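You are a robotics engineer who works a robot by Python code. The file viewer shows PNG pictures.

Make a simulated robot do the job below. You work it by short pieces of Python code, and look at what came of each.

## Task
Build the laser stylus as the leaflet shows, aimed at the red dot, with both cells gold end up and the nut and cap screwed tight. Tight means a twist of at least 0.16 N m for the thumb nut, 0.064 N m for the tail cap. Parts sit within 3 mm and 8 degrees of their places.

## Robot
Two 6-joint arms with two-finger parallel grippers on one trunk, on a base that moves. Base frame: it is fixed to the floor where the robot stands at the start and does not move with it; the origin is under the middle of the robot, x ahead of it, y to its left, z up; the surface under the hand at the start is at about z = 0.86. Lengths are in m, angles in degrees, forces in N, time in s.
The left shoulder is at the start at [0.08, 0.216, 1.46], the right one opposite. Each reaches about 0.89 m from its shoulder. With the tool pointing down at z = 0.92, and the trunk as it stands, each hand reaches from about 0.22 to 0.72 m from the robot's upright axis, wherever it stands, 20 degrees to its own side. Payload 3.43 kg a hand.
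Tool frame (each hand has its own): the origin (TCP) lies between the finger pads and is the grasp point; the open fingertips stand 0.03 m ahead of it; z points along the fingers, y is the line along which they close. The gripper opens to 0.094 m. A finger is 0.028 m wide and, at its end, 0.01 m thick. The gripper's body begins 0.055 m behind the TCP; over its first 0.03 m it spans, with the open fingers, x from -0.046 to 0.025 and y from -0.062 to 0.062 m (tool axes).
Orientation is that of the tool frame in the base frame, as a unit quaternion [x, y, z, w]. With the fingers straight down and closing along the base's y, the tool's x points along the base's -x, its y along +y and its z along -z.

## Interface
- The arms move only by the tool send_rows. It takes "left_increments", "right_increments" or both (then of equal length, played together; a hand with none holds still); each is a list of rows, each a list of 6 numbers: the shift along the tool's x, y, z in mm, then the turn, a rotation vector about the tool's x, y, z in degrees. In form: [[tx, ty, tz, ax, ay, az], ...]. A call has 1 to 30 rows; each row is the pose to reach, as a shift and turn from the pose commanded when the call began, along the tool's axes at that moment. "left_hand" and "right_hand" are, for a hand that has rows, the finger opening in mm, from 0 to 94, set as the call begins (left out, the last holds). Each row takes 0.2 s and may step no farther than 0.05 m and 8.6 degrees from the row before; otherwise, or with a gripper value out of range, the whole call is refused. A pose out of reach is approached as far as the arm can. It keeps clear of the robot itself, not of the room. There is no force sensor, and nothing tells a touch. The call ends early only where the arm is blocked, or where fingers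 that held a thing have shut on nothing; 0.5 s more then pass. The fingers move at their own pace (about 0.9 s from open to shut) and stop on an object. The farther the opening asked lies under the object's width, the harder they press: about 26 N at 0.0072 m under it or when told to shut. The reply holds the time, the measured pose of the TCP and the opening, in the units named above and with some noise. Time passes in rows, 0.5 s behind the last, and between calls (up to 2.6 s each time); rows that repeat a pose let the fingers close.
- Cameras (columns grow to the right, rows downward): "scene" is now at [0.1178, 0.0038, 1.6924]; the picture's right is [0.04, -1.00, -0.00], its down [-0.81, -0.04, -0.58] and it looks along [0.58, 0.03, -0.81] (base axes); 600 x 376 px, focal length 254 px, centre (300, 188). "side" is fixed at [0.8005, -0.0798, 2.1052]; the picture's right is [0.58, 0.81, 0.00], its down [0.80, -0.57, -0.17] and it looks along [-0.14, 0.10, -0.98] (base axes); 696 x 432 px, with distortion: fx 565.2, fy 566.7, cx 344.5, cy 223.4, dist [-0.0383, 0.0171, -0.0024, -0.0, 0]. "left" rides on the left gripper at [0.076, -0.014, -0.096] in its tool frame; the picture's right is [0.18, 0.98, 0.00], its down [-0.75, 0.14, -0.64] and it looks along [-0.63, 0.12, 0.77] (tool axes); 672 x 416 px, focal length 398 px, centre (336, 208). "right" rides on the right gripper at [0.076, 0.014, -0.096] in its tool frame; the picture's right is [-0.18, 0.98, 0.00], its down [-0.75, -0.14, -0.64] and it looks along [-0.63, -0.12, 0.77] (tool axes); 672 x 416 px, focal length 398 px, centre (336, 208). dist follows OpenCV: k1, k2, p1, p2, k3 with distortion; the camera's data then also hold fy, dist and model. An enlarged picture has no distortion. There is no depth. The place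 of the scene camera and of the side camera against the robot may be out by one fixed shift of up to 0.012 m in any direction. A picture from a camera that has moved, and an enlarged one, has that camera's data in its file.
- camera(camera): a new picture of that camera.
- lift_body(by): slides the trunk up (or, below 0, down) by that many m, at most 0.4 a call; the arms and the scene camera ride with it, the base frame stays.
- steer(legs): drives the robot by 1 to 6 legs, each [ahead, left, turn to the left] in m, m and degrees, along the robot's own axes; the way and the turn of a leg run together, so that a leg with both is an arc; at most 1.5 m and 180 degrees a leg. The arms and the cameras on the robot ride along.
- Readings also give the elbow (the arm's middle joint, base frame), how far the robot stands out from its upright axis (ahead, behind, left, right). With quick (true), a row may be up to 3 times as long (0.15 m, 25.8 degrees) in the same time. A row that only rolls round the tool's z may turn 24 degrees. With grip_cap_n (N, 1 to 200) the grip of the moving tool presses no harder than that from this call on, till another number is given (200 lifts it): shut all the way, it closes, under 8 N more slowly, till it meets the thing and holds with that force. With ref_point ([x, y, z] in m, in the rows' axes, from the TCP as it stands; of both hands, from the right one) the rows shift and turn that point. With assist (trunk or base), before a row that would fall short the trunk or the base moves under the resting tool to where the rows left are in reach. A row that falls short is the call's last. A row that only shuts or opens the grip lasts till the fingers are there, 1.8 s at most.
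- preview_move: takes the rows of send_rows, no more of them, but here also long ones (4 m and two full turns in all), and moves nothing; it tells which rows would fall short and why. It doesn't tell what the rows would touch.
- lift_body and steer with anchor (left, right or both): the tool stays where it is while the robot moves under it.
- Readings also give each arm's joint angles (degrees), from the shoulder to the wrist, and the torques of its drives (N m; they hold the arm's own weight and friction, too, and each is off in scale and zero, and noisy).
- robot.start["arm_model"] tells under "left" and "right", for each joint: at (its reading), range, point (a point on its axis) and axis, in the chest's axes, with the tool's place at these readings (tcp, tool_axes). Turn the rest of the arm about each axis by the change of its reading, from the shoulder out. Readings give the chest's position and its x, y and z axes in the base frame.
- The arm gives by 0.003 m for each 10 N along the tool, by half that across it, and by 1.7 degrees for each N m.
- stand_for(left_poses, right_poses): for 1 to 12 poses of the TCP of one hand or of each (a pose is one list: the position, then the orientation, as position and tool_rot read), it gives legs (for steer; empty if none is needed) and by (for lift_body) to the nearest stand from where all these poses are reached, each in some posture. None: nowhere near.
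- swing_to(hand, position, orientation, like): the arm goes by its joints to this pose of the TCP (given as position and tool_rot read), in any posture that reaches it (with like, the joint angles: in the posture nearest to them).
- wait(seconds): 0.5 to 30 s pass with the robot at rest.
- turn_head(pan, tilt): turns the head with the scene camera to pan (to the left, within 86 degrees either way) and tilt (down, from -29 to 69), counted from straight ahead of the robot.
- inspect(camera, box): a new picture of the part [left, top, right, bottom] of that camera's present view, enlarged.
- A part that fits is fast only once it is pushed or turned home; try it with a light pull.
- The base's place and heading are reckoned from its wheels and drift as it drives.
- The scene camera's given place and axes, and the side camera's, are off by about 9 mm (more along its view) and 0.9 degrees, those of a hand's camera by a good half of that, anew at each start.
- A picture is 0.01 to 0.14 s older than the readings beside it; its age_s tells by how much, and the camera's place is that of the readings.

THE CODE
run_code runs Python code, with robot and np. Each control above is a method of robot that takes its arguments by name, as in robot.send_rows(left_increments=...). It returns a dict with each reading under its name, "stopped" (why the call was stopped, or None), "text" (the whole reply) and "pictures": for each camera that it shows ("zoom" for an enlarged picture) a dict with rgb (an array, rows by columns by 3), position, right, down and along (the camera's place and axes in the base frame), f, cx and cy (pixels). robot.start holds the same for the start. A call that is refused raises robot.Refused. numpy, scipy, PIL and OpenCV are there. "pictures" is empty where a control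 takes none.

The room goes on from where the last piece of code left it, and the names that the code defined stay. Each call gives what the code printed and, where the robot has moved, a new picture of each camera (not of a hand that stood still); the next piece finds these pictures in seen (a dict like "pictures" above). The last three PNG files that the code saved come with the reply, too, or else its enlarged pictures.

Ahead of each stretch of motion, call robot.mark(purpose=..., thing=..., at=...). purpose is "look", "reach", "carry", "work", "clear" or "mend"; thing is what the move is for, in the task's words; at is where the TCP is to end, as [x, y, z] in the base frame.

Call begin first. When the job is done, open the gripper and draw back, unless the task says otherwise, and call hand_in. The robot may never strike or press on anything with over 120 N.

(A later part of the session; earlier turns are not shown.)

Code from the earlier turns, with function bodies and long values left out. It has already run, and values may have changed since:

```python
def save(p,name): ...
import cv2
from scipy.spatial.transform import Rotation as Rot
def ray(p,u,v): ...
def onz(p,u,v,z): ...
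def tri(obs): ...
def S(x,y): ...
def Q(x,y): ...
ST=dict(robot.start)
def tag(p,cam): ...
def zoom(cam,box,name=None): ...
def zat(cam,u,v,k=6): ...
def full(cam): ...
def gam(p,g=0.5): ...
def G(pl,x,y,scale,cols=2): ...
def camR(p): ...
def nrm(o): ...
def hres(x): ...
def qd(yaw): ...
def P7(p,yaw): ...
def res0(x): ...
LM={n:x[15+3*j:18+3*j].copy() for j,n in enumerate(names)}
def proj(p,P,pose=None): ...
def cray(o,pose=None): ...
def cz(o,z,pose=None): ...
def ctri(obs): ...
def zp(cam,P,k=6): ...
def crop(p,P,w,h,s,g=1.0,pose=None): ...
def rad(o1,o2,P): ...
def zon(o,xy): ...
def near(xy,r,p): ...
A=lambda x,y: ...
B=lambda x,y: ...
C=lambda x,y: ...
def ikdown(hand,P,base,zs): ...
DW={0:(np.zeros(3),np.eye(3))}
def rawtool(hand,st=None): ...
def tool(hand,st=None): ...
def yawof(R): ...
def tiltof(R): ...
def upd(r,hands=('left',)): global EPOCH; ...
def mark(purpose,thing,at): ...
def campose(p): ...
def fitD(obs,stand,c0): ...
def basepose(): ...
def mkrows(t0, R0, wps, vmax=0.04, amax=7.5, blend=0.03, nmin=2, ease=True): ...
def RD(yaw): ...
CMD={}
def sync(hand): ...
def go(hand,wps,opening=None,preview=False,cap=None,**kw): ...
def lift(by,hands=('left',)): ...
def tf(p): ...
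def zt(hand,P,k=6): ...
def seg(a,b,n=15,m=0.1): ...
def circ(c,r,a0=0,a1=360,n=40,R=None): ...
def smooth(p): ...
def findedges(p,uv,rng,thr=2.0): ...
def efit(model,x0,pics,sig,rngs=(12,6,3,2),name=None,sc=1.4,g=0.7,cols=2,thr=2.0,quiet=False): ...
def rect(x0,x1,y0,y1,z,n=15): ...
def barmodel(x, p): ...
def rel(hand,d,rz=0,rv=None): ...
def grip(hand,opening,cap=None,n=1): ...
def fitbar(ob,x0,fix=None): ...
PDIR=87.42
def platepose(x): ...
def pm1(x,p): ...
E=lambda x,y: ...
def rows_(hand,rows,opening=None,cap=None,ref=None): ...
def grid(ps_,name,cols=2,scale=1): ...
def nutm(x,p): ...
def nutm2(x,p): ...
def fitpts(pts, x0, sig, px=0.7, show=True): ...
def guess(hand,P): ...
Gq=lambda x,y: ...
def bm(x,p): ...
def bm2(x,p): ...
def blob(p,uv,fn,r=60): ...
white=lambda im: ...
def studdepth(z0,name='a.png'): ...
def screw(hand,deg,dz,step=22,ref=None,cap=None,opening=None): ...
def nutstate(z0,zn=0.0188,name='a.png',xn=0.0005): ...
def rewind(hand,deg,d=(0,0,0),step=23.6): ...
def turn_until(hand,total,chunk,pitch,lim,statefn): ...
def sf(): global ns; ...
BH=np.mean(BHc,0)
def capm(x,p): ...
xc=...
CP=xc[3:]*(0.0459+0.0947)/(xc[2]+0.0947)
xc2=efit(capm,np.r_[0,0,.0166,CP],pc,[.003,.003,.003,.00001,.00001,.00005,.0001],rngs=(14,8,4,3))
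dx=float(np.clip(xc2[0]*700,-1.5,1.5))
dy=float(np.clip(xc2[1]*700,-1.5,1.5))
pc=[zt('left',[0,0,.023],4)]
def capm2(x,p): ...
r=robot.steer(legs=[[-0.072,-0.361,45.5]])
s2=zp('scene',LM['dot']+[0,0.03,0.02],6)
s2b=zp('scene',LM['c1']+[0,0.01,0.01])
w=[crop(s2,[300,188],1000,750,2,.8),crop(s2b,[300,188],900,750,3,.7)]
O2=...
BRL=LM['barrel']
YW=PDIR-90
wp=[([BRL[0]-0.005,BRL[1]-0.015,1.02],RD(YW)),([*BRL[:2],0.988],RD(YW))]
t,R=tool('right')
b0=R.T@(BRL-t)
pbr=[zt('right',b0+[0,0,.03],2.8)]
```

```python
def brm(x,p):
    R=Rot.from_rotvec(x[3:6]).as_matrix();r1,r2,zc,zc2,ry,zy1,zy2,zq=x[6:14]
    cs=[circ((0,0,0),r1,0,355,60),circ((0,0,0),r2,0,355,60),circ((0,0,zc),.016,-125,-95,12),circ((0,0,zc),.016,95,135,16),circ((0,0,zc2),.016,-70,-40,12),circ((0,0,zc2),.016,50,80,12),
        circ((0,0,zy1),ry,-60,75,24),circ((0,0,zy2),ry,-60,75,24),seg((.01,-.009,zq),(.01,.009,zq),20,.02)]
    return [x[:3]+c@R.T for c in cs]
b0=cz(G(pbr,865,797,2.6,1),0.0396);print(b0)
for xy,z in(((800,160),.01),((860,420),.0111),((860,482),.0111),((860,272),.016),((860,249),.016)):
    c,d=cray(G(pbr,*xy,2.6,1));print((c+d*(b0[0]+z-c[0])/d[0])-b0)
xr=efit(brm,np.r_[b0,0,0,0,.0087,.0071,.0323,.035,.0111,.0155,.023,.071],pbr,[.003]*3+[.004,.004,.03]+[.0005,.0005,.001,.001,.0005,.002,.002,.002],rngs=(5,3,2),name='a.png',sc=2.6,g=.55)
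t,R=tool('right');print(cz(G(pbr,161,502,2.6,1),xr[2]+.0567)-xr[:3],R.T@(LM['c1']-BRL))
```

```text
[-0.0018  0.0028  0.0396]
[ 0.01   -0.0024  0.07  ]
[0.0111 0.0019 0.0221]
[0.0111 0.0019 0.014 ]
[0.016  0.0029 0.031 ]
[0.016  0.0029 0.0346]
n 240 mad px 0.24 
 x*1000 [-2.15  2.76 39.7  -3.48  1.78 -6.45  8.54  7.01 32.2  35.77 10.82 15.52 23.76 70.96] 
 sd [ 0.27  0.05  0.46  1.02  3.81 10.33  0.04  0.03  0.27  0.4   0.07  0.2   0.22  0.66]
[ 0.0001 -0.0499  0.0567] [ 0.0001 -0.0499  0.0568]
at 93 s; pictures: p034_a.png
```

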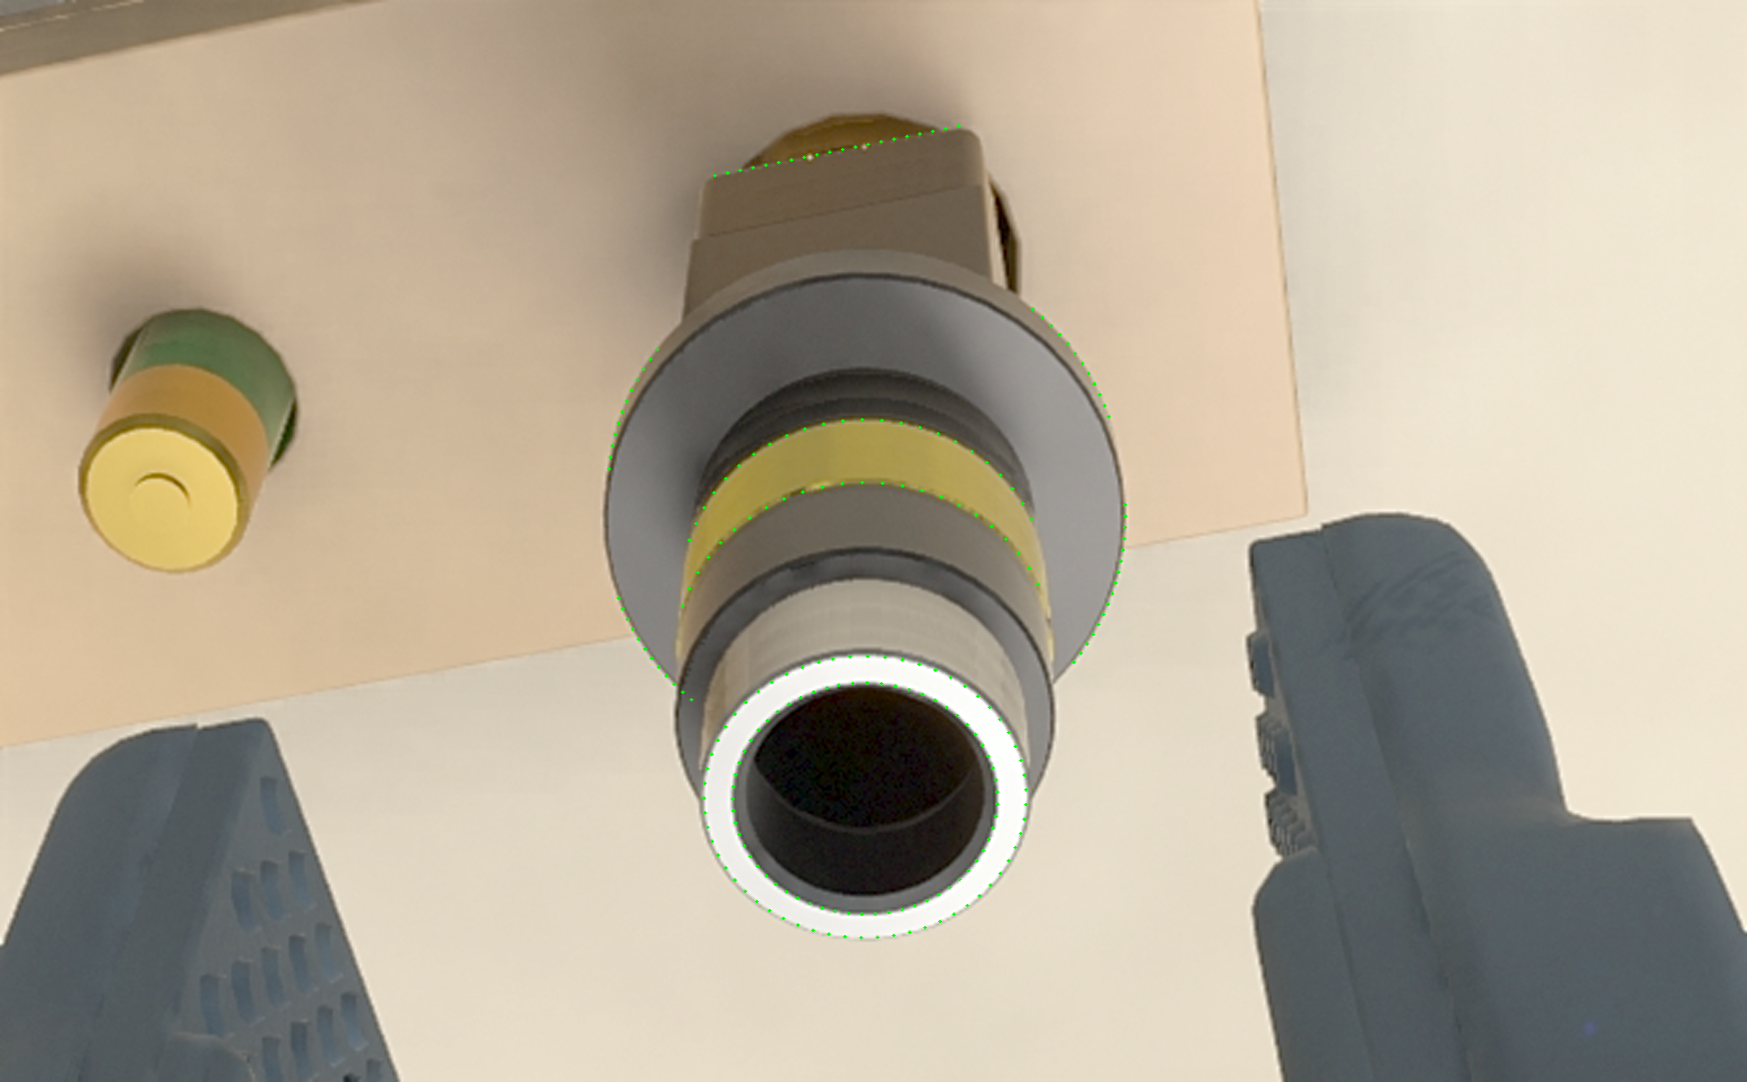

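```python
go('right',[rel('right',[-0.0021,0.0028,0.0375])],vmax=0.02)
pbr=[zt('right',[0,0,.03],2.4)]
SGB=[.003]*3+[.01,.01,.03]+[.00001]*8
x0=xr.copy();x0[:3]=[0,0,.0022]
xr2=efit(brm,x0,pbr,SGB,rngs=(8,4,2),name='a.png',sc=1.6,g=.55)
if abs(xr2[1])>0.0004: rows_('right',[[0,float(np.clip(xr2[1]*750,-1.5,1.5)),0,0,0,0]]*3,opening=0)
else: grip('right',0)
pbr=[zt('right',[0,0,.03],2.4)]
x0=xr2.copy();x0[1]=0
xr3=efit(brm,x0,pbr,SGB,rngs=(6,4,2),name='a.png',sc=2.4,g=.55)
```

```text
t 94.3 right [ 0.5937 -0.228   0.9499] yaw -2.59 tilt [-0.12 -0.11] w 0.0458 q [1.3, 27.1, 0.0, 61.3, -0.1, -88.3, 0.9] tau [0.73, 16.53, 0.06, 6.92, 0.08, 0.09, 0.11] chest [0.0103, 0.0065, 1.5072]
4 rows; reading - command mm [-0.4 -2.2 -0.6]
n 227 mad px 0.39 
 x*1000 [ 0.28 -1.13  0.82  4.82  1.39 -6.31  8.64  6.66 32.19 35.77 10.82 15.52 23.76 70.96] 
 sd [ 0.09  0.03  0.13  0.85  1.19 12.03  0.02  0.03  0.01  0.01  0.01  0.01  0.01  0.01]
t 95.7 right [ 0.5925 -0.2275  0.9493] yaw -2.59 tilt [-0.12 -0.11] w 0.0199 q [1.4, 27.1, 0.0, 61.4, -0.1, -88.4, 0.8] tau [0.61, 17.21, 0.04, 6.57, 0.07, 0.1, 0.1] chest [0.0103, 0.0065, 1.5072]
reading - command mm [-1.6 -0.8 -1.2]
n 188 mad px 0.81 
 x*1000 [ 0.56  0.23  0.53  8.65  0.66 -9.88  8.65  6.66 32.19 35.77 10.81 15.52 23.75 70.96] 
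 sd [0.12 0.05 0.16 1.86 1.28 9.82 0.01 0.01 0.01 0.01 0.01 0.01 0.01 0.01]
at 96 s; pictures: scene, right, side, p035_a.png, p036_a.png
```

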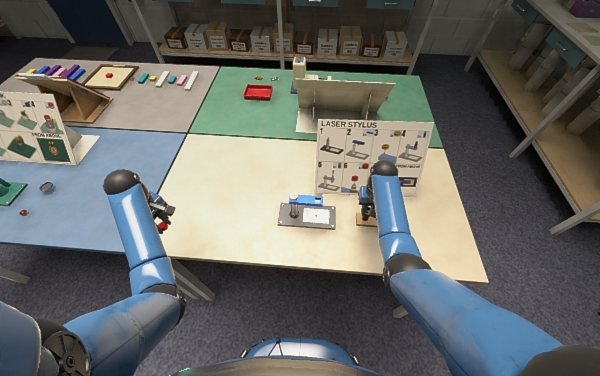

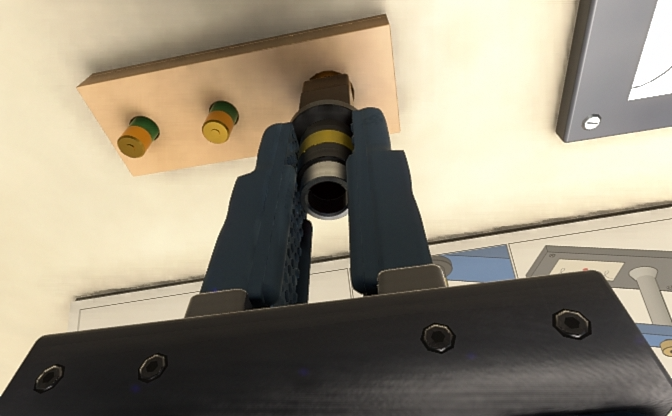

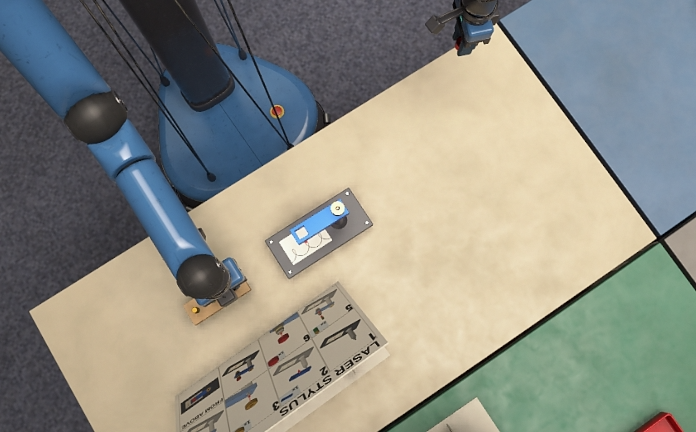

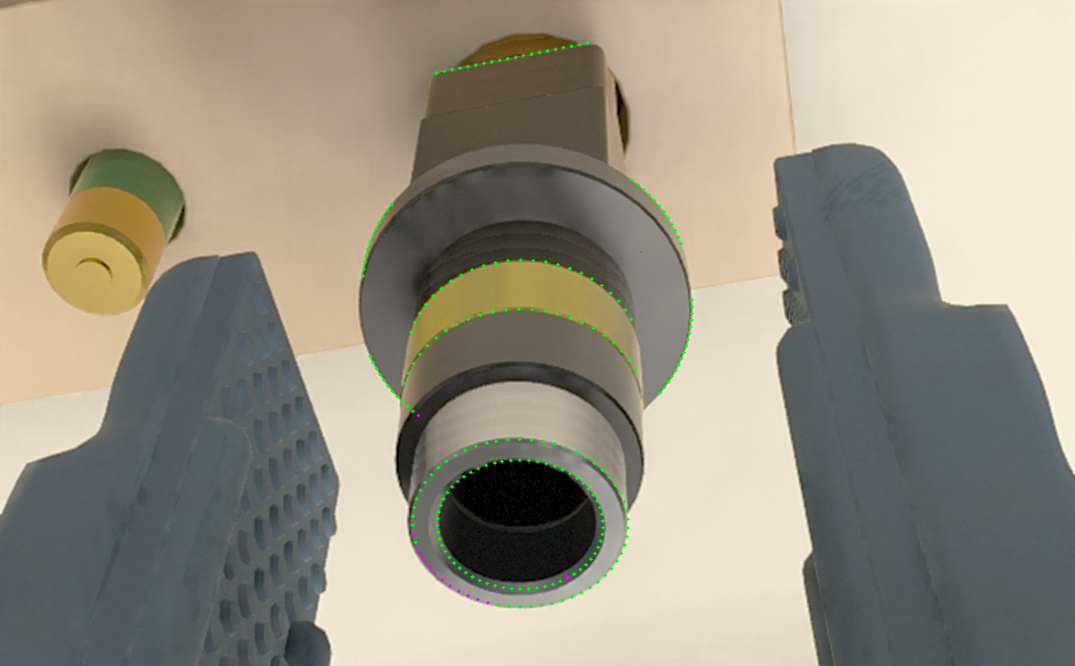

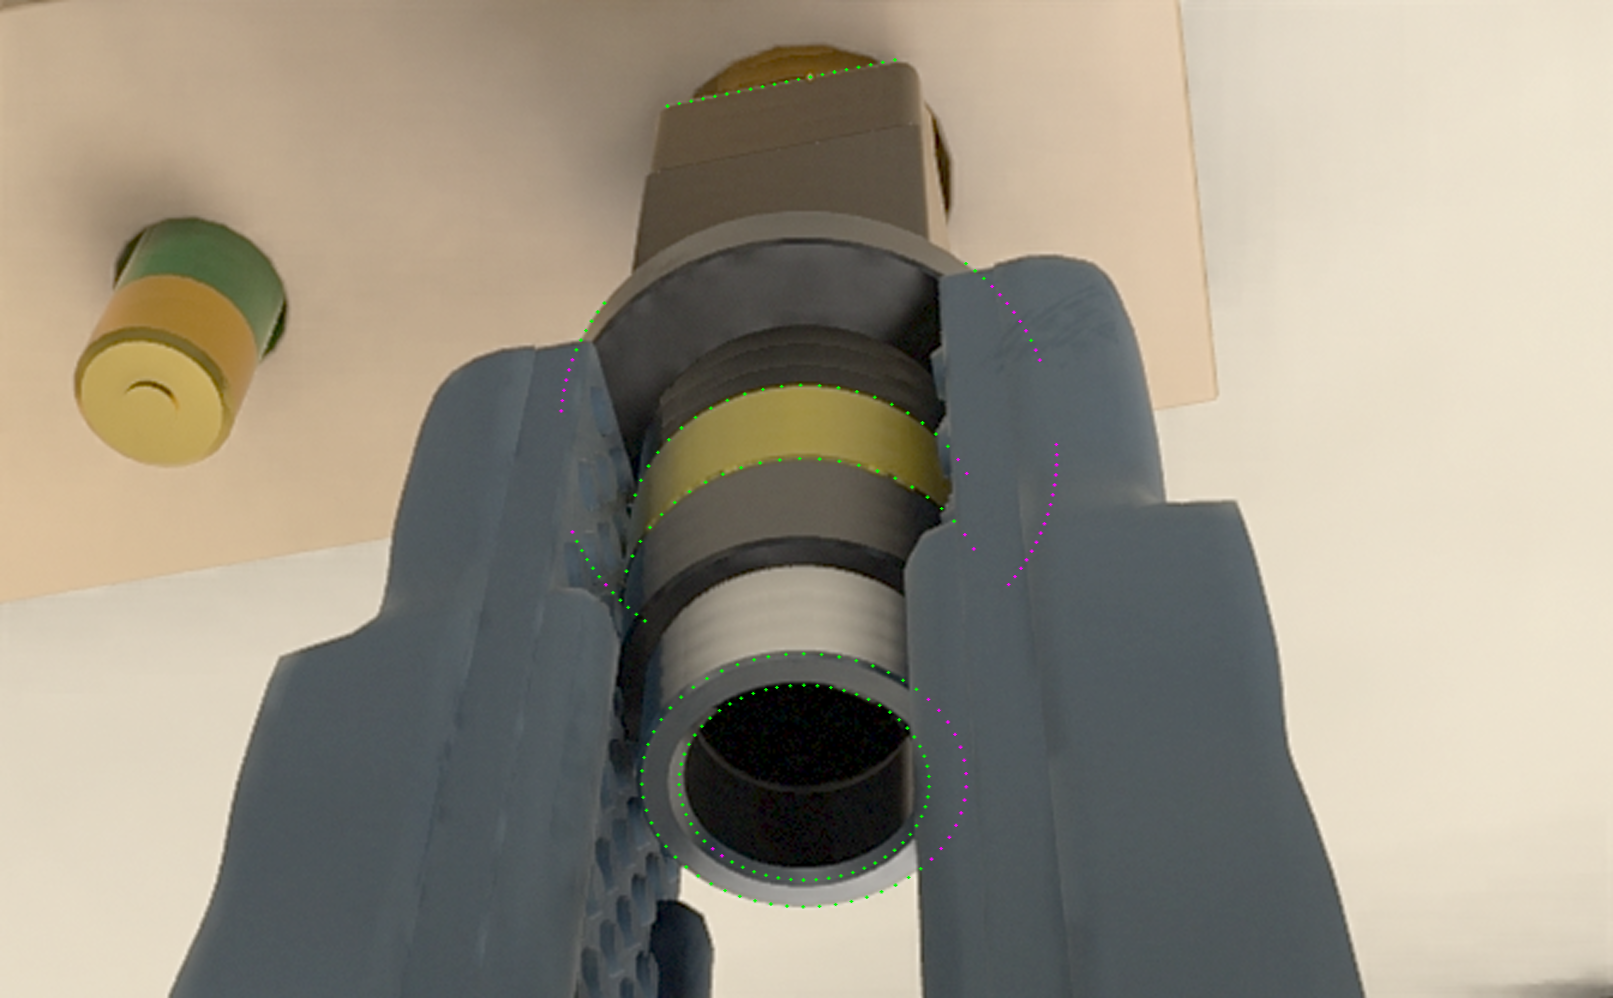

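```python
t=CMD['right'][0];OFFR=np.array([0.001,0.0018,0.001])
mark('carry','laser barrel into the arm',[*BH[:2],1.022])
e=np.r_[BH[:2],1.082]+OFFR;Rb_=RD(YW-0.6)
go('right',[([t[0],t[1],t[2]+0.05],CMD['right'][1]),([e[0]-0.003,e[1]-0.075,e[2]+0.004],Rb_),(e,Rb_)],blend=0.025,vmax=0.035)
ph=[zt('right',[0.005,0,.085],4),zt('right',[0,0,.03],2.4)];grid([gam(p,.6) for p in ph[:1]],'a.png',1,2.6)
vv=[crop(zp('scene',[*BH[:2],1.0]),[*BH[:2],1.01],900,900,5,.6)];grid(vv,'b.png')
xr4=efit(brm,xr3,ph[1:],SGB,rngs=(6,4,2))
```

```text
t 98.0 right [ 0.6   -0.042  1.082] yaw -3.16 tilt [0.12 0.11] w 0.0199 q [-18.5, 34.2, 0.0, 73.2, 0.0, -107.2, 21.2] tau [1.46, 18.29, 0.09, 7.14, 0.16, 0.13, 0.1] chest [0.0103, 0.0066, 1.5072]
10 rows; reading - command mm [-0.6 -0.9 -1. ]
n 193 mad px 0.53 
 x*1000 [ 0.51  0.28  0.64 10.92 -2.27  3.74  8.73  6.66 32.2  35.77 10.81 15.52 23.75 70.96] 
 sd [0.14 0.04 0.2  1.5  1.17 6.49 0.04 0.01 0.01 0.01 0.01 0.01 0.01 0.01]
at 98 s; pictures: scene, right, side, p037_a.png, p038_b.png
```

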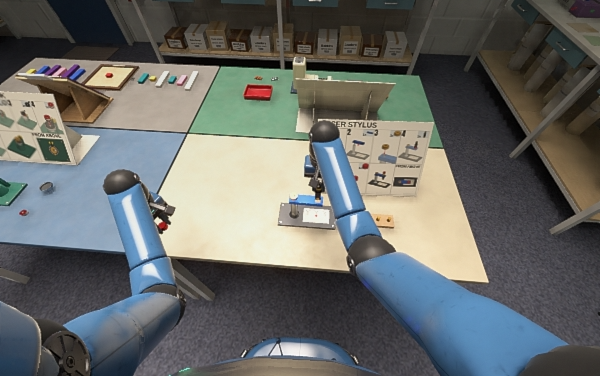

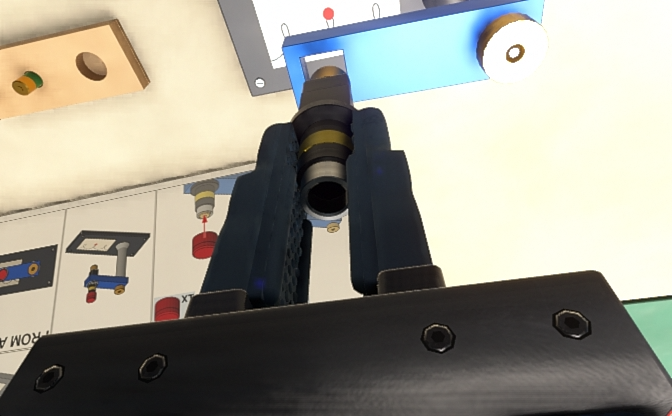

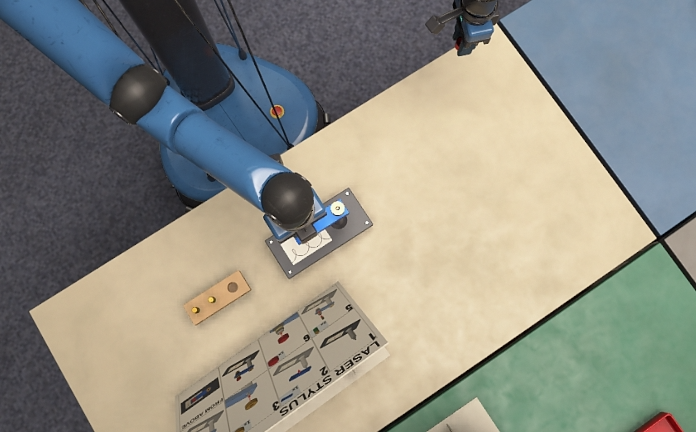

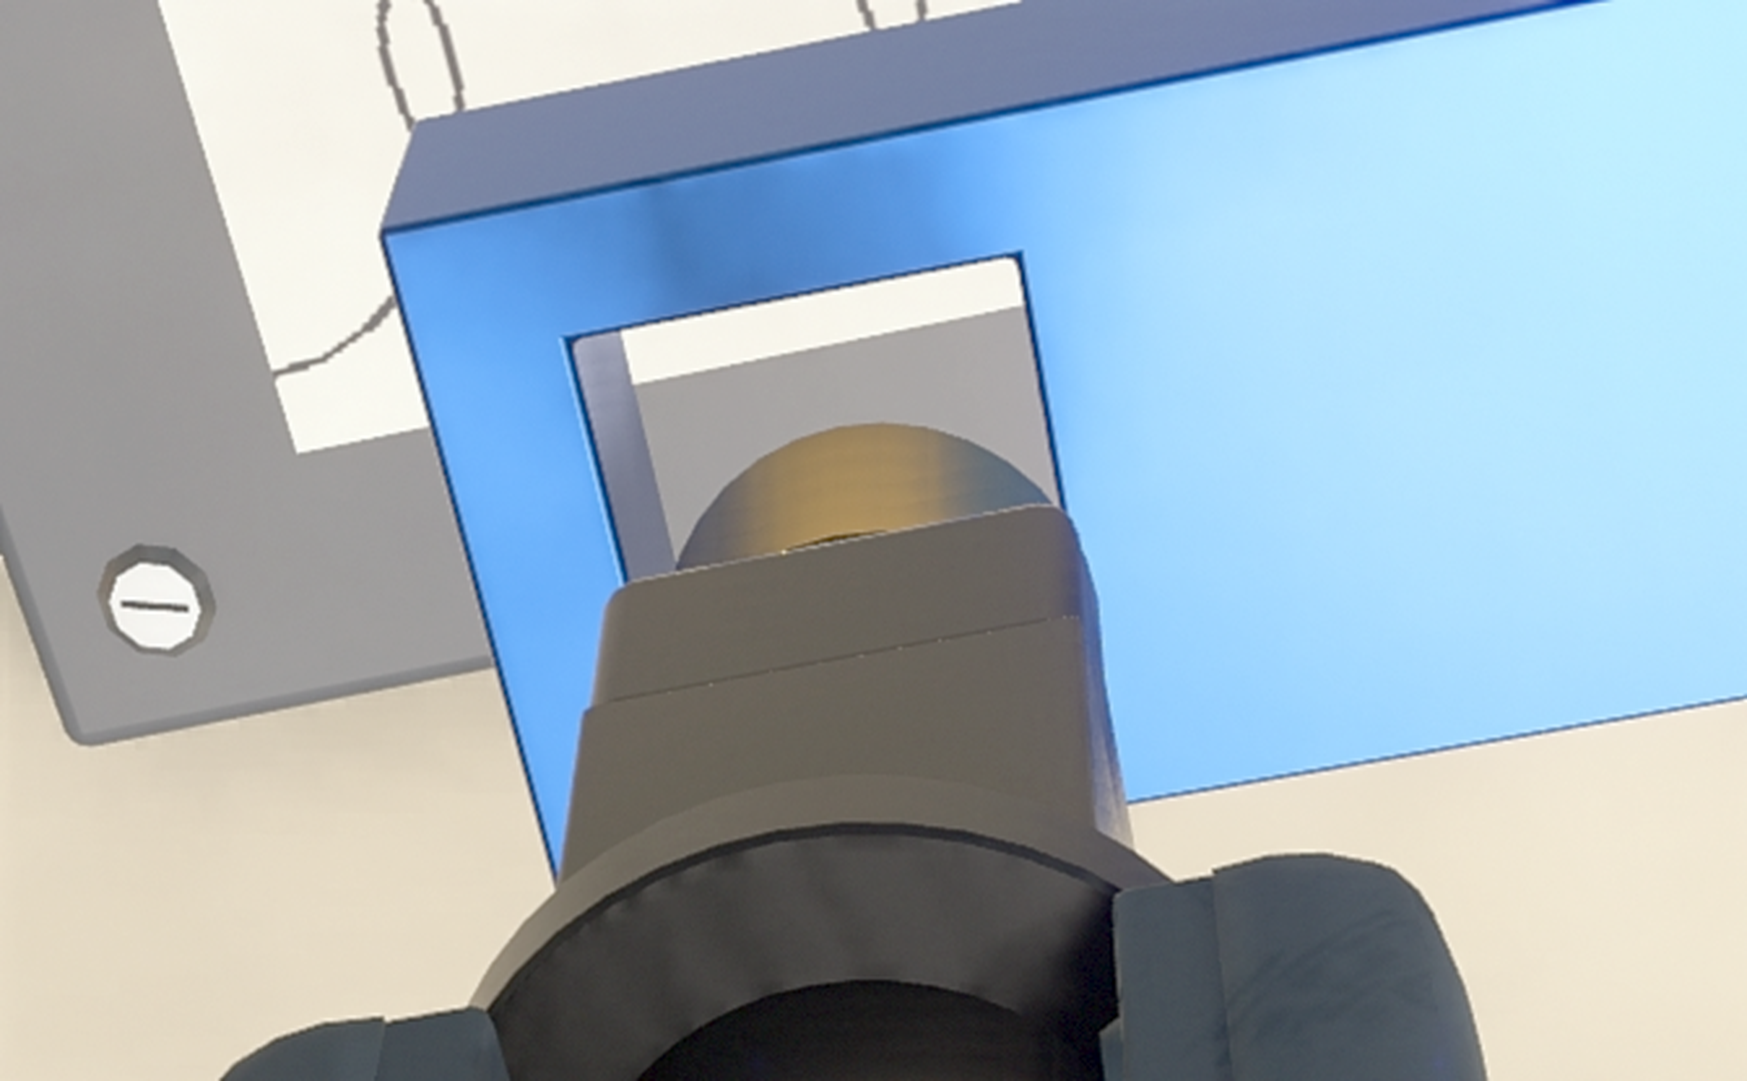

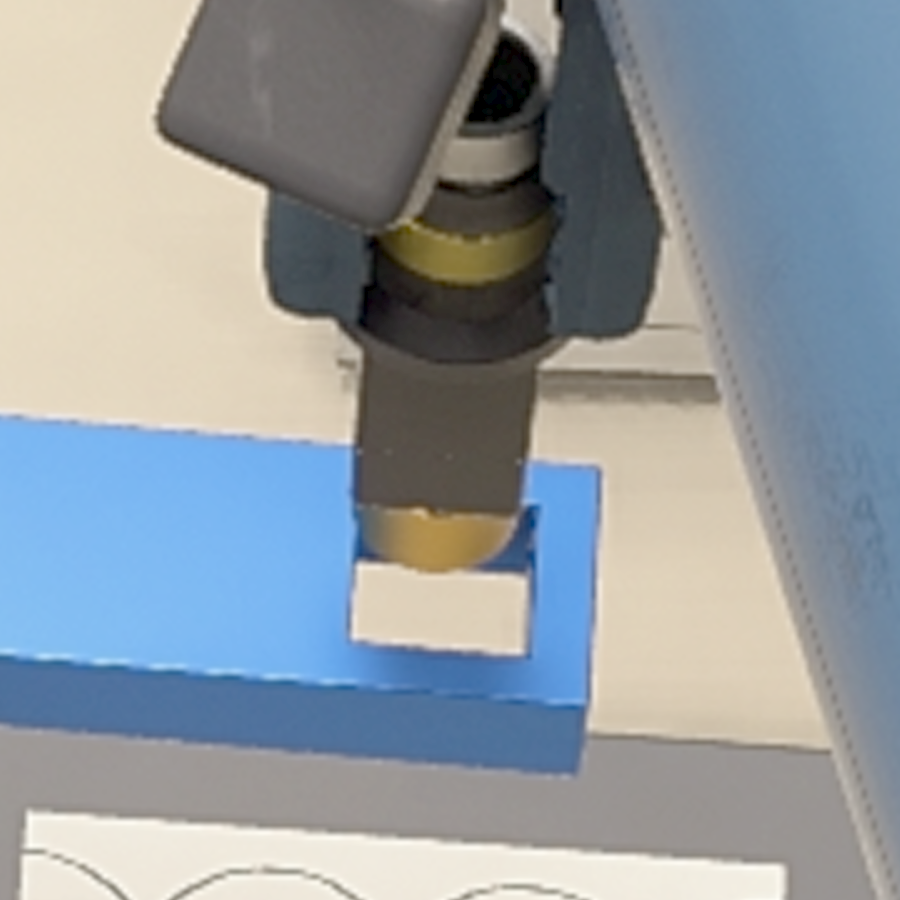

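```python
Gh=lambda x,y:G(ph,x,y,2.6,1)
pnut=tf(zat('right',514,53,6));on=blob(pnut,[336,208],white);print(on[1:]);grid([pnut],'n.png')
b=.01081
xh=fitpts([((-b,b,0),Gh(559,336)),((b,b,0),Gh(1024,248)),((.085,0,.014),on),((-.103,.017,-.016),Gh(415,121))],guess('right',BH),[.003]*3+[.003,.003,.02])
Rh=platepose(xh)[1];print('bar dir in tool',np.degrees(np.arctan2(Rh[1,0],Rh[0,0])))
zq=0.0716
for xy in((640,581),(1030,505.5)):print('sq bottom',cz(Gh(*xy),zq))
for xy in((584,711),(600,702),(1075,616),(1099,605)):print('seam',cz(Gh(*xy),0.0566))
xnose=efit(lambda x,p:[circ(x[:3],x[3],-55,55,40)],[0.0003,-.0006,.086,.0095],ph[:1],[.0002,.001,.003,.001],rngs=(10,5,3,2))
# vertical edges of the square: y where the ray meets x=+9.5 (left edge) and x=-9.5 (right silhouette)
for xy,xx in(((606,605),.0095),((562,865),.0095),((1101,620),-.009),((1132,840),-.009)):
    c,d=cray(Gh(*xy));print(c+d*(xx-c[0])/d[0])
```

```text
(337.79515545914677, 205.5885032537961)
origin mm [16.93 10.31 59.49] sd [0.1  0.04 0.27 1.24 2.91 2.13] axis [0.3275 0.6977 0.6372] res [ 76.1 -23.1   0.1 -34.7  -6.4   5.6 -85.7  68.2]
bar dir in tool 57.07335742501931
sq bottom [ 0.0105 -0.0084  0.0716]
sq bottom [0.0105 0.008  0.0716]
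seam [ 0.0117 -0.0095  0.0566]
seam [ 0.012  -0.0088  0.0566]
seam [0.0119 0.0097 0.0566]
seam [0.0121 0.0107 0.0566]
n 40 mad px 0.04 
 x*1000 [ 0.29 -0.36 85.43  9.82] 
 sd [0.2  0.06 0.53 0.08]
[ 0.0095 -0.0101  0.0722]
[ 0.0095 -0.0103  0.0484]
[-0.009   0.0086  0.1051]
[-0.009   0.0093  0.0803]
at 98 s; pictures: p039_n.png
```

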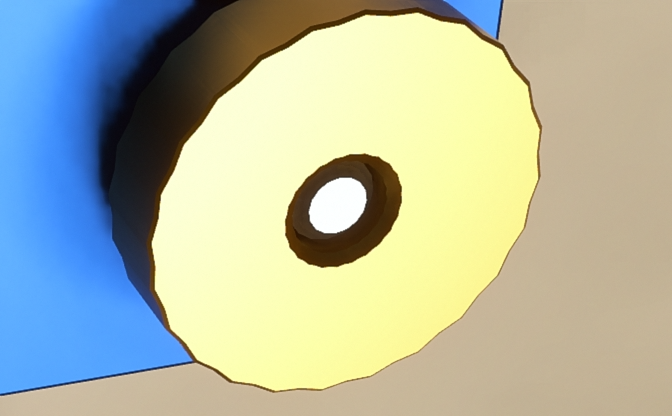

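```python
xh=fitpts([((-b,b,0),Gh(559,336)),((b,b,0),Gh(1024,248)),((.0848,0,.014),on),((-.018,.017,-.0157),Gh(415,121))],guess('right',BH),[.003]*3+[.003,.003,.02])
Rh=platepose(xh)[1];print('bar dir in tool',np.degrees(np.arctan2(Rh[1,0],Rh[0,0])))
# scene camera cross-check, world frame
Gv=lambda x,y:G(vv,x,y,1,1)
hl,hr=cz(Gv(348,641),.985),cz(Gv(532,659),.985);print(hl,hr,(hl+hr)/2)
for zz in(.985+xh[2]-.0716,):
    ql,qr=cz(Gv(359,502),zz),cz(Gv(520,516),zz);print(ql,qr,(ql+qr)/2)
```

```text
origin mm [ 1.5  -2.32 97.22] sd [0.07 0.04 0.16 2.63 2.83 1.33] axis [0.0001 0.0034 1.    ] res [ 1.4  0.3  0.7 -0.1 -0.2 -0.  -1.9 -0.2]
bar dir in tool 90.23333592617257
[ 0.589  -0.0324  0.985 ] [ 0.5873 -0.054   0.985 ] [ 0.5882 -0.0432  0.985 ]
[ 0.5917 -0.0325  1.0106] [ 0.5905 -0.0509  1.0106] [ 0.5911 -0.0417  1.0106]
at 98 s; pictures: none, as the robot has not moved
```

```python
rows_('right',[[.7,-1.2,4,0,0,.1],[1.1,-1.9,7.5,0,0,.2],[1.1,-1.9,9.5,0,0,.2]])
ph=[zt('right',[0.005,0,.085],4)];grid([gam(p,.6) for p in ph[:1]],'a.png',1,2.6)
def studobs(hand):
    t,R=tool(hand);p=zt(hand,R.T@(LM['stud']-t),6);return blob(p,proj(p,R.T@(LM['stud']-t)),white)
on=studobs('right');print(on[1:]);grid([on[0]],'n.png')
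```

```text
t 99.0 right [ 0.5996 -0.0434  1.0718] yaw -3.16 tilt [0.   0.11] w 0.0199 q [-18.3, 33.4, 0.0, 72.9, 0.0, -106.2, 21.0] tau [0.75, 18.25, 0.01, 6.85, 0.04, 0.15, 0.1] chest [0.0104, 0.0067, 1.5072]
reading - command mm [ 0.1 -0.4 -1.7]
(330.29676124379125, 222.7906035245288)
at 99 s; pictures: scene, right, side, p040_a.png, p041_n.png
```

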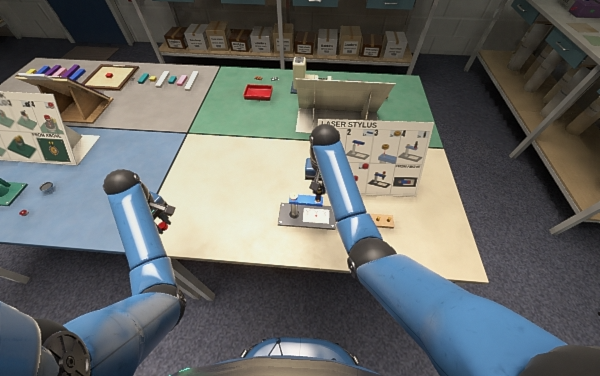

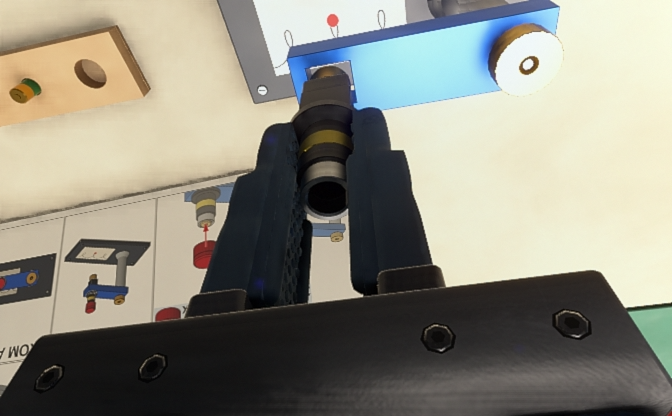

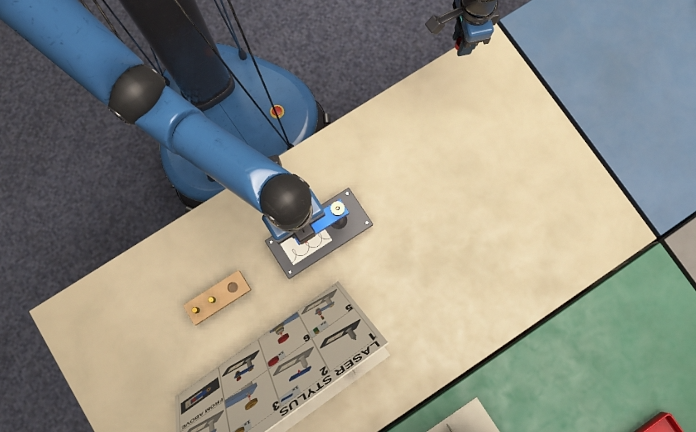

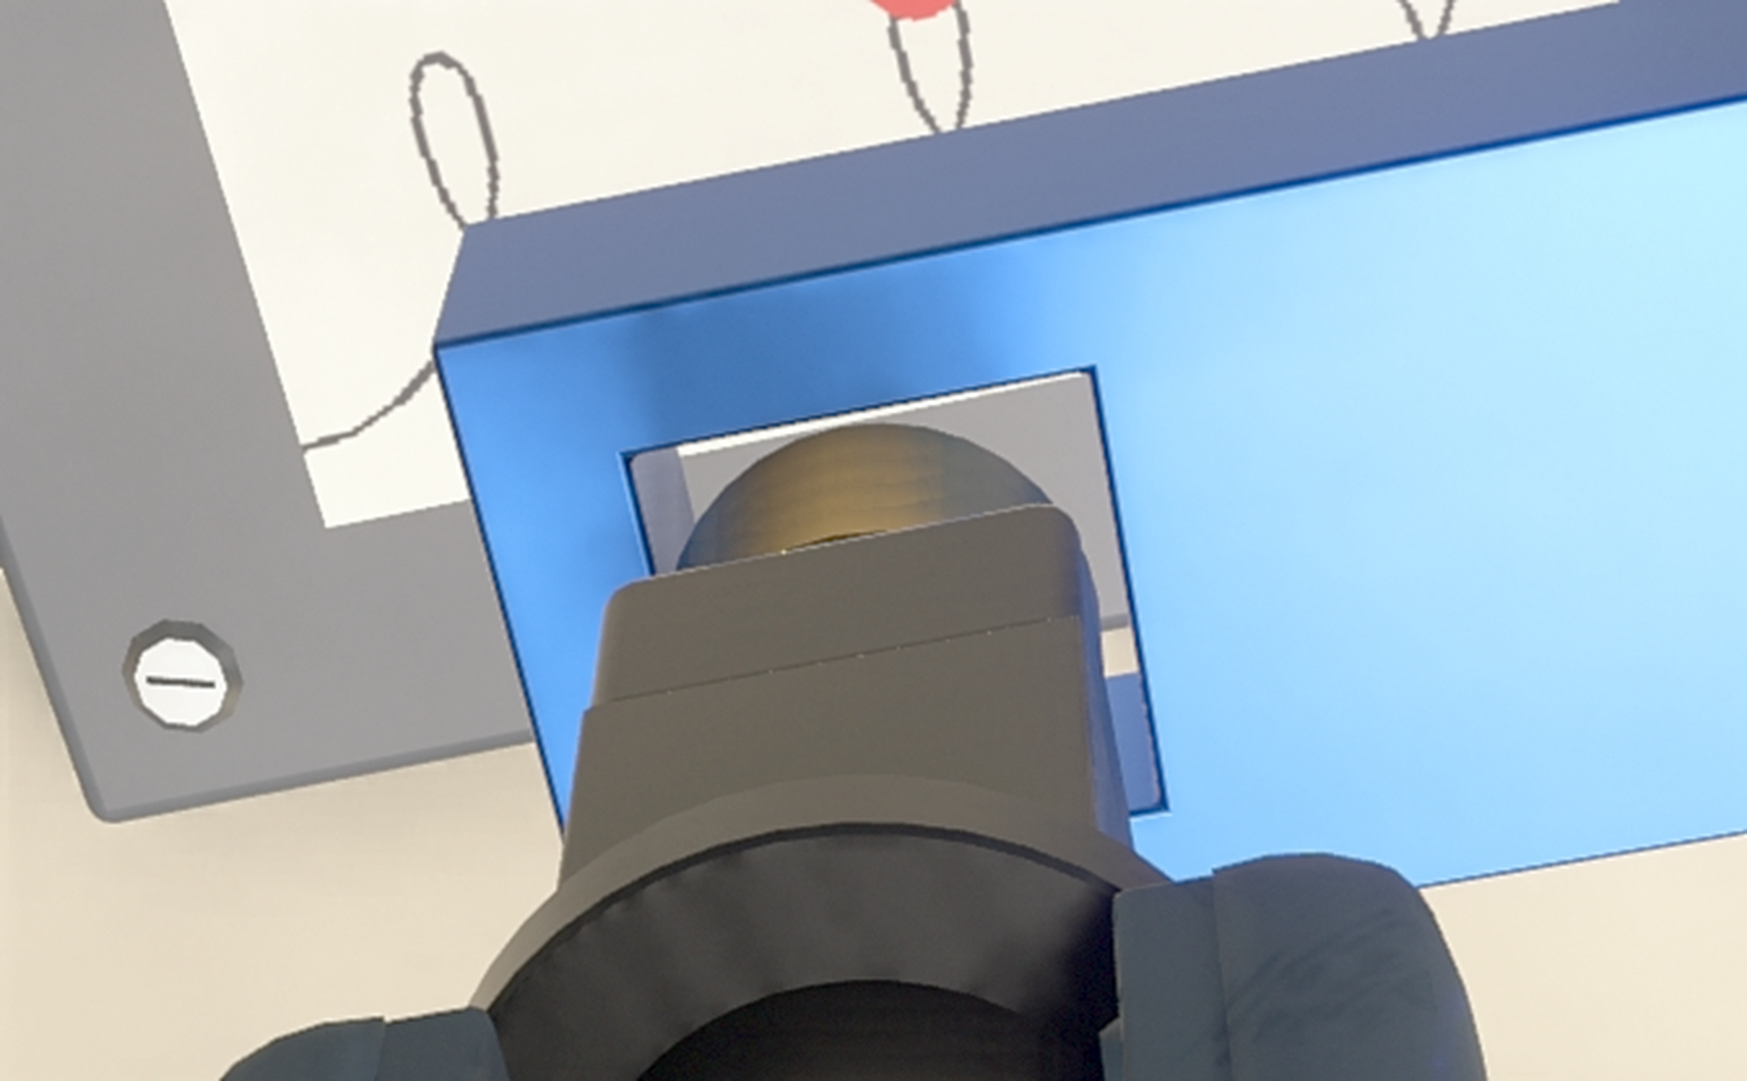

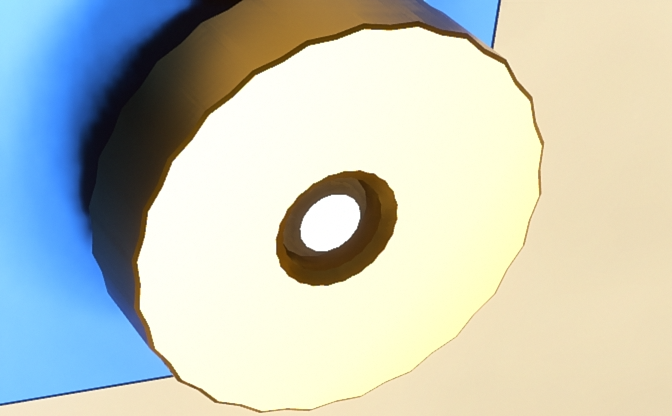

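```python
xh=fitpts([((-b,b,0),Gh(617,451)),((b,b,0),Gh(1098,364)),((b,-b,0),Gh(1173,812)),((.0848,0,.014),on),((-.018,.017,-.0157),Gh(466,227))],guess('right',BH),[.003]*3+[.003,.003,.02])
d=(xh[:2]-[0.0003,-0.0003])*1000;print(d)
if np.abs(d).max()<0.9:
    d=d*0.7
    rows_('right',[[d[0],d[1],1.5,0,0,0],[d[0],d[1],4,0,0,0],[d[0],d[1],7,0,0,0]])
    ph=[zt('right',[0.005,0,.085],4)];grid([gam(p,.6) for p in ph[:1]],'a.png',1,2.6)
```

```text
origin mm [-0.89  0.4  87.89] sd [0.07 0.04 0.15 2.57 2.73 1.36] axis [-0.0018  0.0042  1.    ] res [ 1.3  0.6  0.6 -0.6  0.5  1.  -0.4 -0.1 -1.9 -0.7]
[-1.1887  0.6996]
at 99 s; pictures: none, as the robot has not moved
```

```python
def track(o,pnew,guess_uv=None,h=14,r=60):
    p,u,v=o;ui,vi=int(round(u)),int(round(v));T=p['rgb'][vi-h:vi+h,ui-h:ui+h]
    gu=np.array([u-p['cx']+pnew['cx'],v-p['cy']+pnew['cy']]) if guess_uv is None else guess_uv
    x0=max(int(gu[0])-h-r,0);y0=max(int(gu[1])-h-r,0);I=pnew['rgb'][y0:y0+2*(h+r),x0:x0+2*(h+r)]
    m=cv2.matchTemplate(I,T,cv2.TM_CCOEFF_NORMED);j,i=np.unravel_index(m.argmax(),m.shape)
    sub=lambda a,b_,c:0.5*(a-c)/(a-2*b_+c)
    return (pnew,x0+i+sub(*m[j,i-1:i+2])+h+u-ui,y0+j+sub(*m[j-1:j+2,i])+h+v-vi)
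HP=[((-b,b,0),Gh(617,451)),((b,b,0),Gh(1098,364)),((-.018,.017,-.0157),Gh(466,227))]
def holefit():
    global ph
    ph=[zt('right',[0.005,0,.085],4)]
    return fitpts([(P,track(o,ph[0],h=10)) for P,o in HP]+[((.0848,0,.014),studobs('right'))],guess('right',BH),[.003]*3+[.003,.003,.02])
rows_('right',[[-.8,.5,.8,0,0,0],[-.8,.5,1.6,0,0,0]])
xh=holefit();d=(xh[:2]-[0.0003,-0.0003])*1000;print(d)
```

```text
t 99.6 right [ 0.5996 -0.043   1.0724] yaw -3.16 tilt [0.12 0.11] w 0.0199 q [-18.4, 33.7, 0.0, 72.3, 0.0, -105.8, 21.0] tau [1.22, 18.61, 0.01, 7.03, 0.1, 0.07, 0.07] chest [0.0103, 0.0067, 1.5072]
reading - command mm [-0.7 -0.5  0.5]
origin mm [ 0.03 -0.75 87.32] sd [0.07 0.04 0.15 2.59 2.83 1.36] axis [-0.0011  0.007   1.    ] res [ 2.4  0.7  1.1 -0.8 -3.1 -0.1 -0.3  0.1]
[-0.2738 -0.4517]
at 100 s; pictures: scene, side, 271_zoom.png, 272_zoom.png
```

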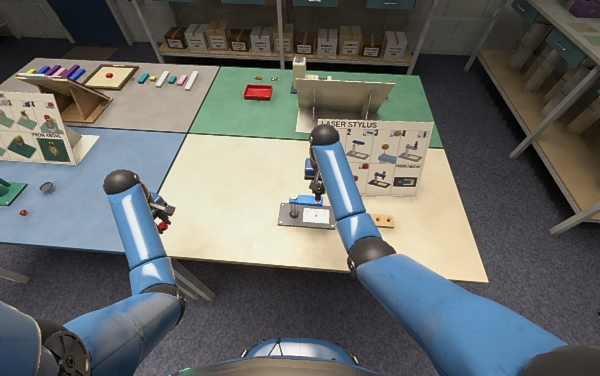

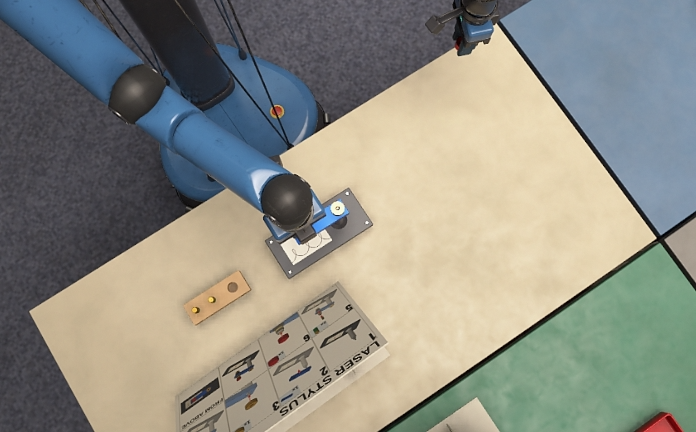

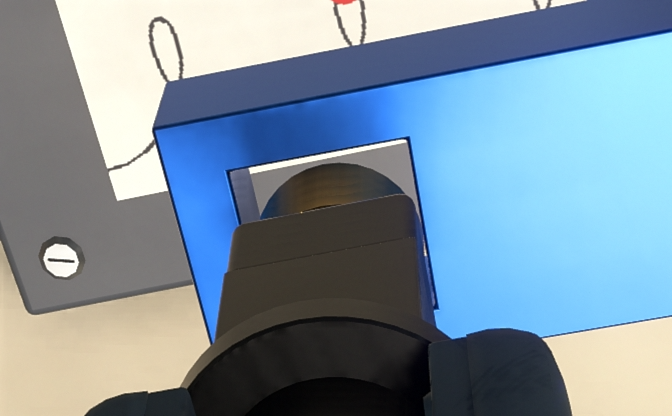

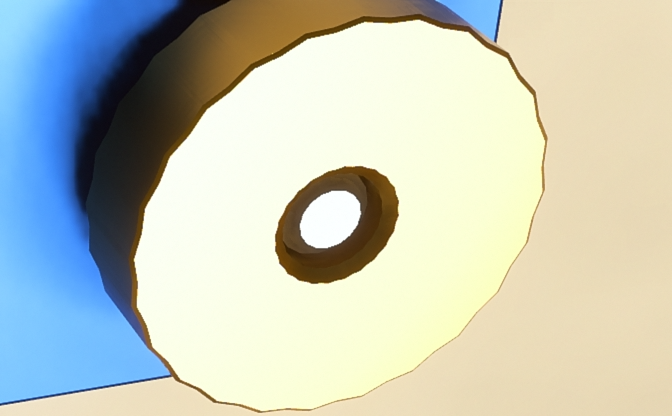

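```python
rows_('right',[[-.25,-.2,1.5,0,0,0],[-.25,-.2,3.5,0,0,0],[-.25,-.2,6,0,0,0]])
xh=holefit();d=(xh[:2]-[0.0004,-0.0003])*1000;print(d);grid([gam(p,.6) for p in ph[:1]],'a.png',1,1.6)
```

```text
t 100.5 right [ 0.5989 -0.0421  1.0654] yaw -3.16 tilt [ 0.11 -0.  ] w 0.0199 q [-18.4, 33.3, 0.0, 71.7, 0.0, -105.0, 21.0] tau [0.42, 18.1, 0.07, 7.1, 0.04, 0.13, 0.12] chest [0.0105, 0.0067, 1.5072]
reading - command mm [-1.6  0.6 -0.5]
origin mm [ 0.13  0.04 82.27] sd [0.07 0.04 0.15 2.57 2.82 1.37] axis [-0.0003  0.0104  0.9999] res [ 2.5  0.3  1.3 -1.1 -3.5  0.6 -0.3  0.2]
[-0.2719  0.337 ]
at 101 s; pictures: scene, right, side, p042_a.png
```

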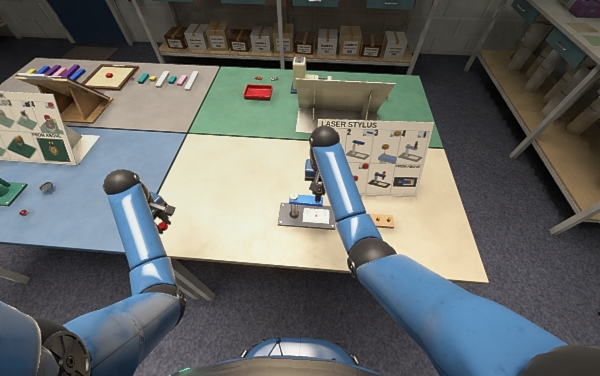

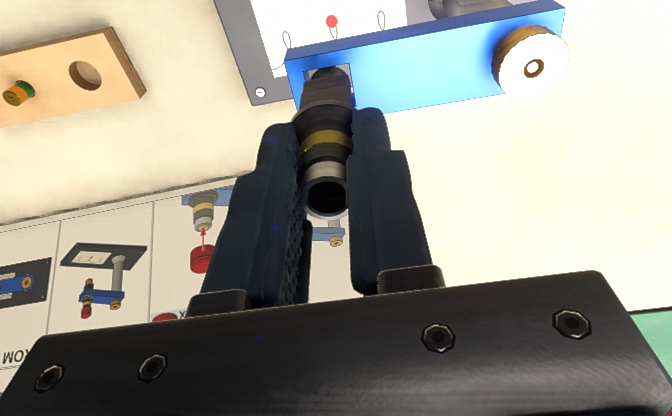

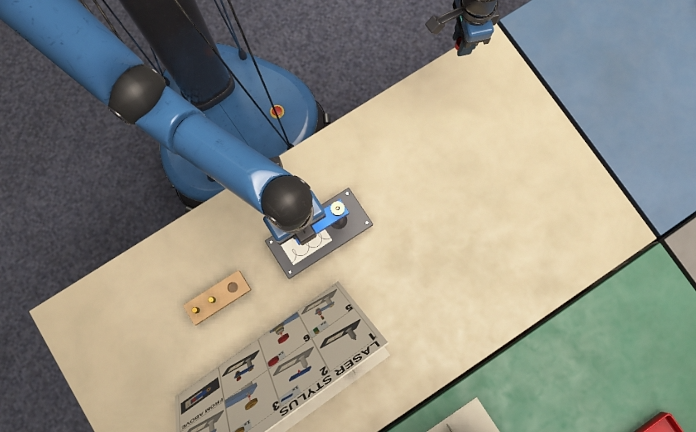

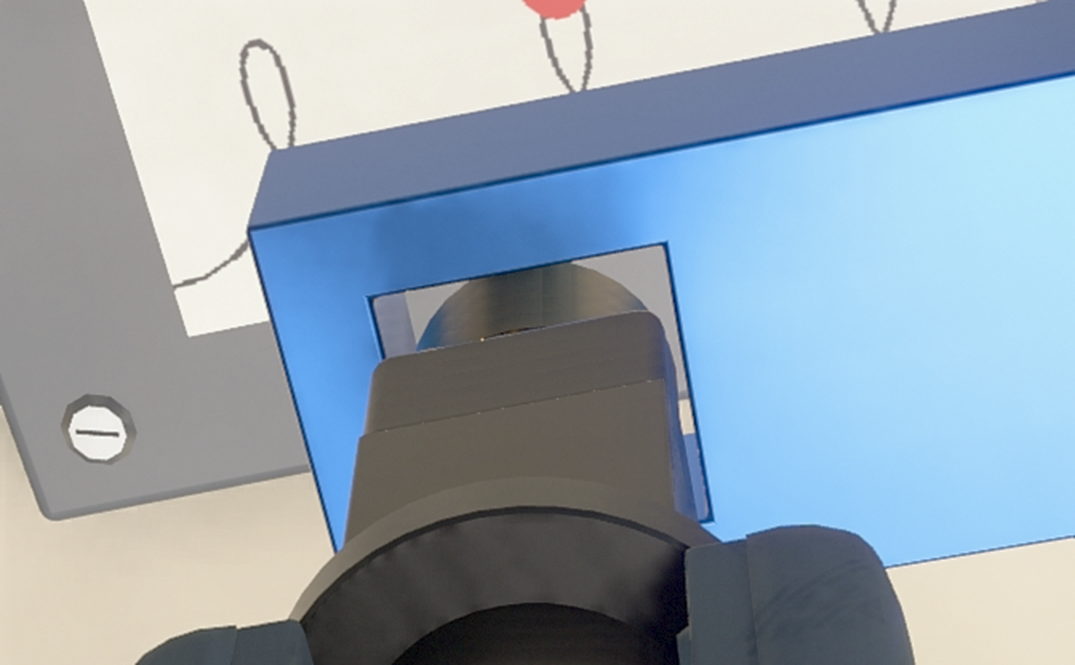

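```python
rows_('right',[[-.15,.1,4,0,0,0],[-.15,.1,8.5,0,0,0],[-.15,.1,11.5,0,0,0],[-.15,.1,14.5,0,0,0]])
def barz(hand='right'):
    # height of the arm's top in the tool frame, from the stud 84.8 mm along the arm
    c,d=cray(studobs(hand));P=c+d*(0.0845-c[1])/d[1];print('stud',(P*1000).round(2));return P[2]+.014
z=barz();print(z)
tau=ST['right_joint torques']
if z<0.0695 and tau[1]>15.5:
    rows_('right',[[0,0,5,0,0,0],[0,0,12,0,0,0],[0,0,20,0,0,0],[0,0,26,0,0,0],[0,0,29,0,0,0]]);z=barz();print(z)
ph=[zt('right',[0.005,0,.045],3)];grid([gam(p,.6) for p in ph[:1]],'a.png',1,2)
```

```text
t 101.9 right [ 0.5991 -0.0436  1.0508] yaw -3.16 tilt [0. 0.] w 0.0199 q [-18.3, 33.0, 0.0, 69.6, 0.0, -102.5, 21.0] tau [0.88, 19.03, 0.02, 6.91, 0.15, 0.18, 0.09] chest [0.0103, 0.0065, 1.5072]
reading - command mm [-1.6 -0.9 -0.6]
stud [-0.55 84.5  51.67]
0.0656745838548695
t 103.4 right [ 0.5987 -0.0436  1.023 ] yaw -3.16 tilt [0.12 0.11] w 0.0199 q [-18.2, 32.7, 0.0, 64.9, 0.1, -97.5, 20.9] tau [0.78, 18.36, 0.0, 7.17, 0.03, 0.05, 0.11] chest [0.0105, 0.0066, 1.5072]
reading - command mm [-2.  -0.9  0.6]
stud [ 0.99 84.5  24.21]
0.038208273818270494
at 103 s; pictures: scene, right, side, p043_a.png
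```

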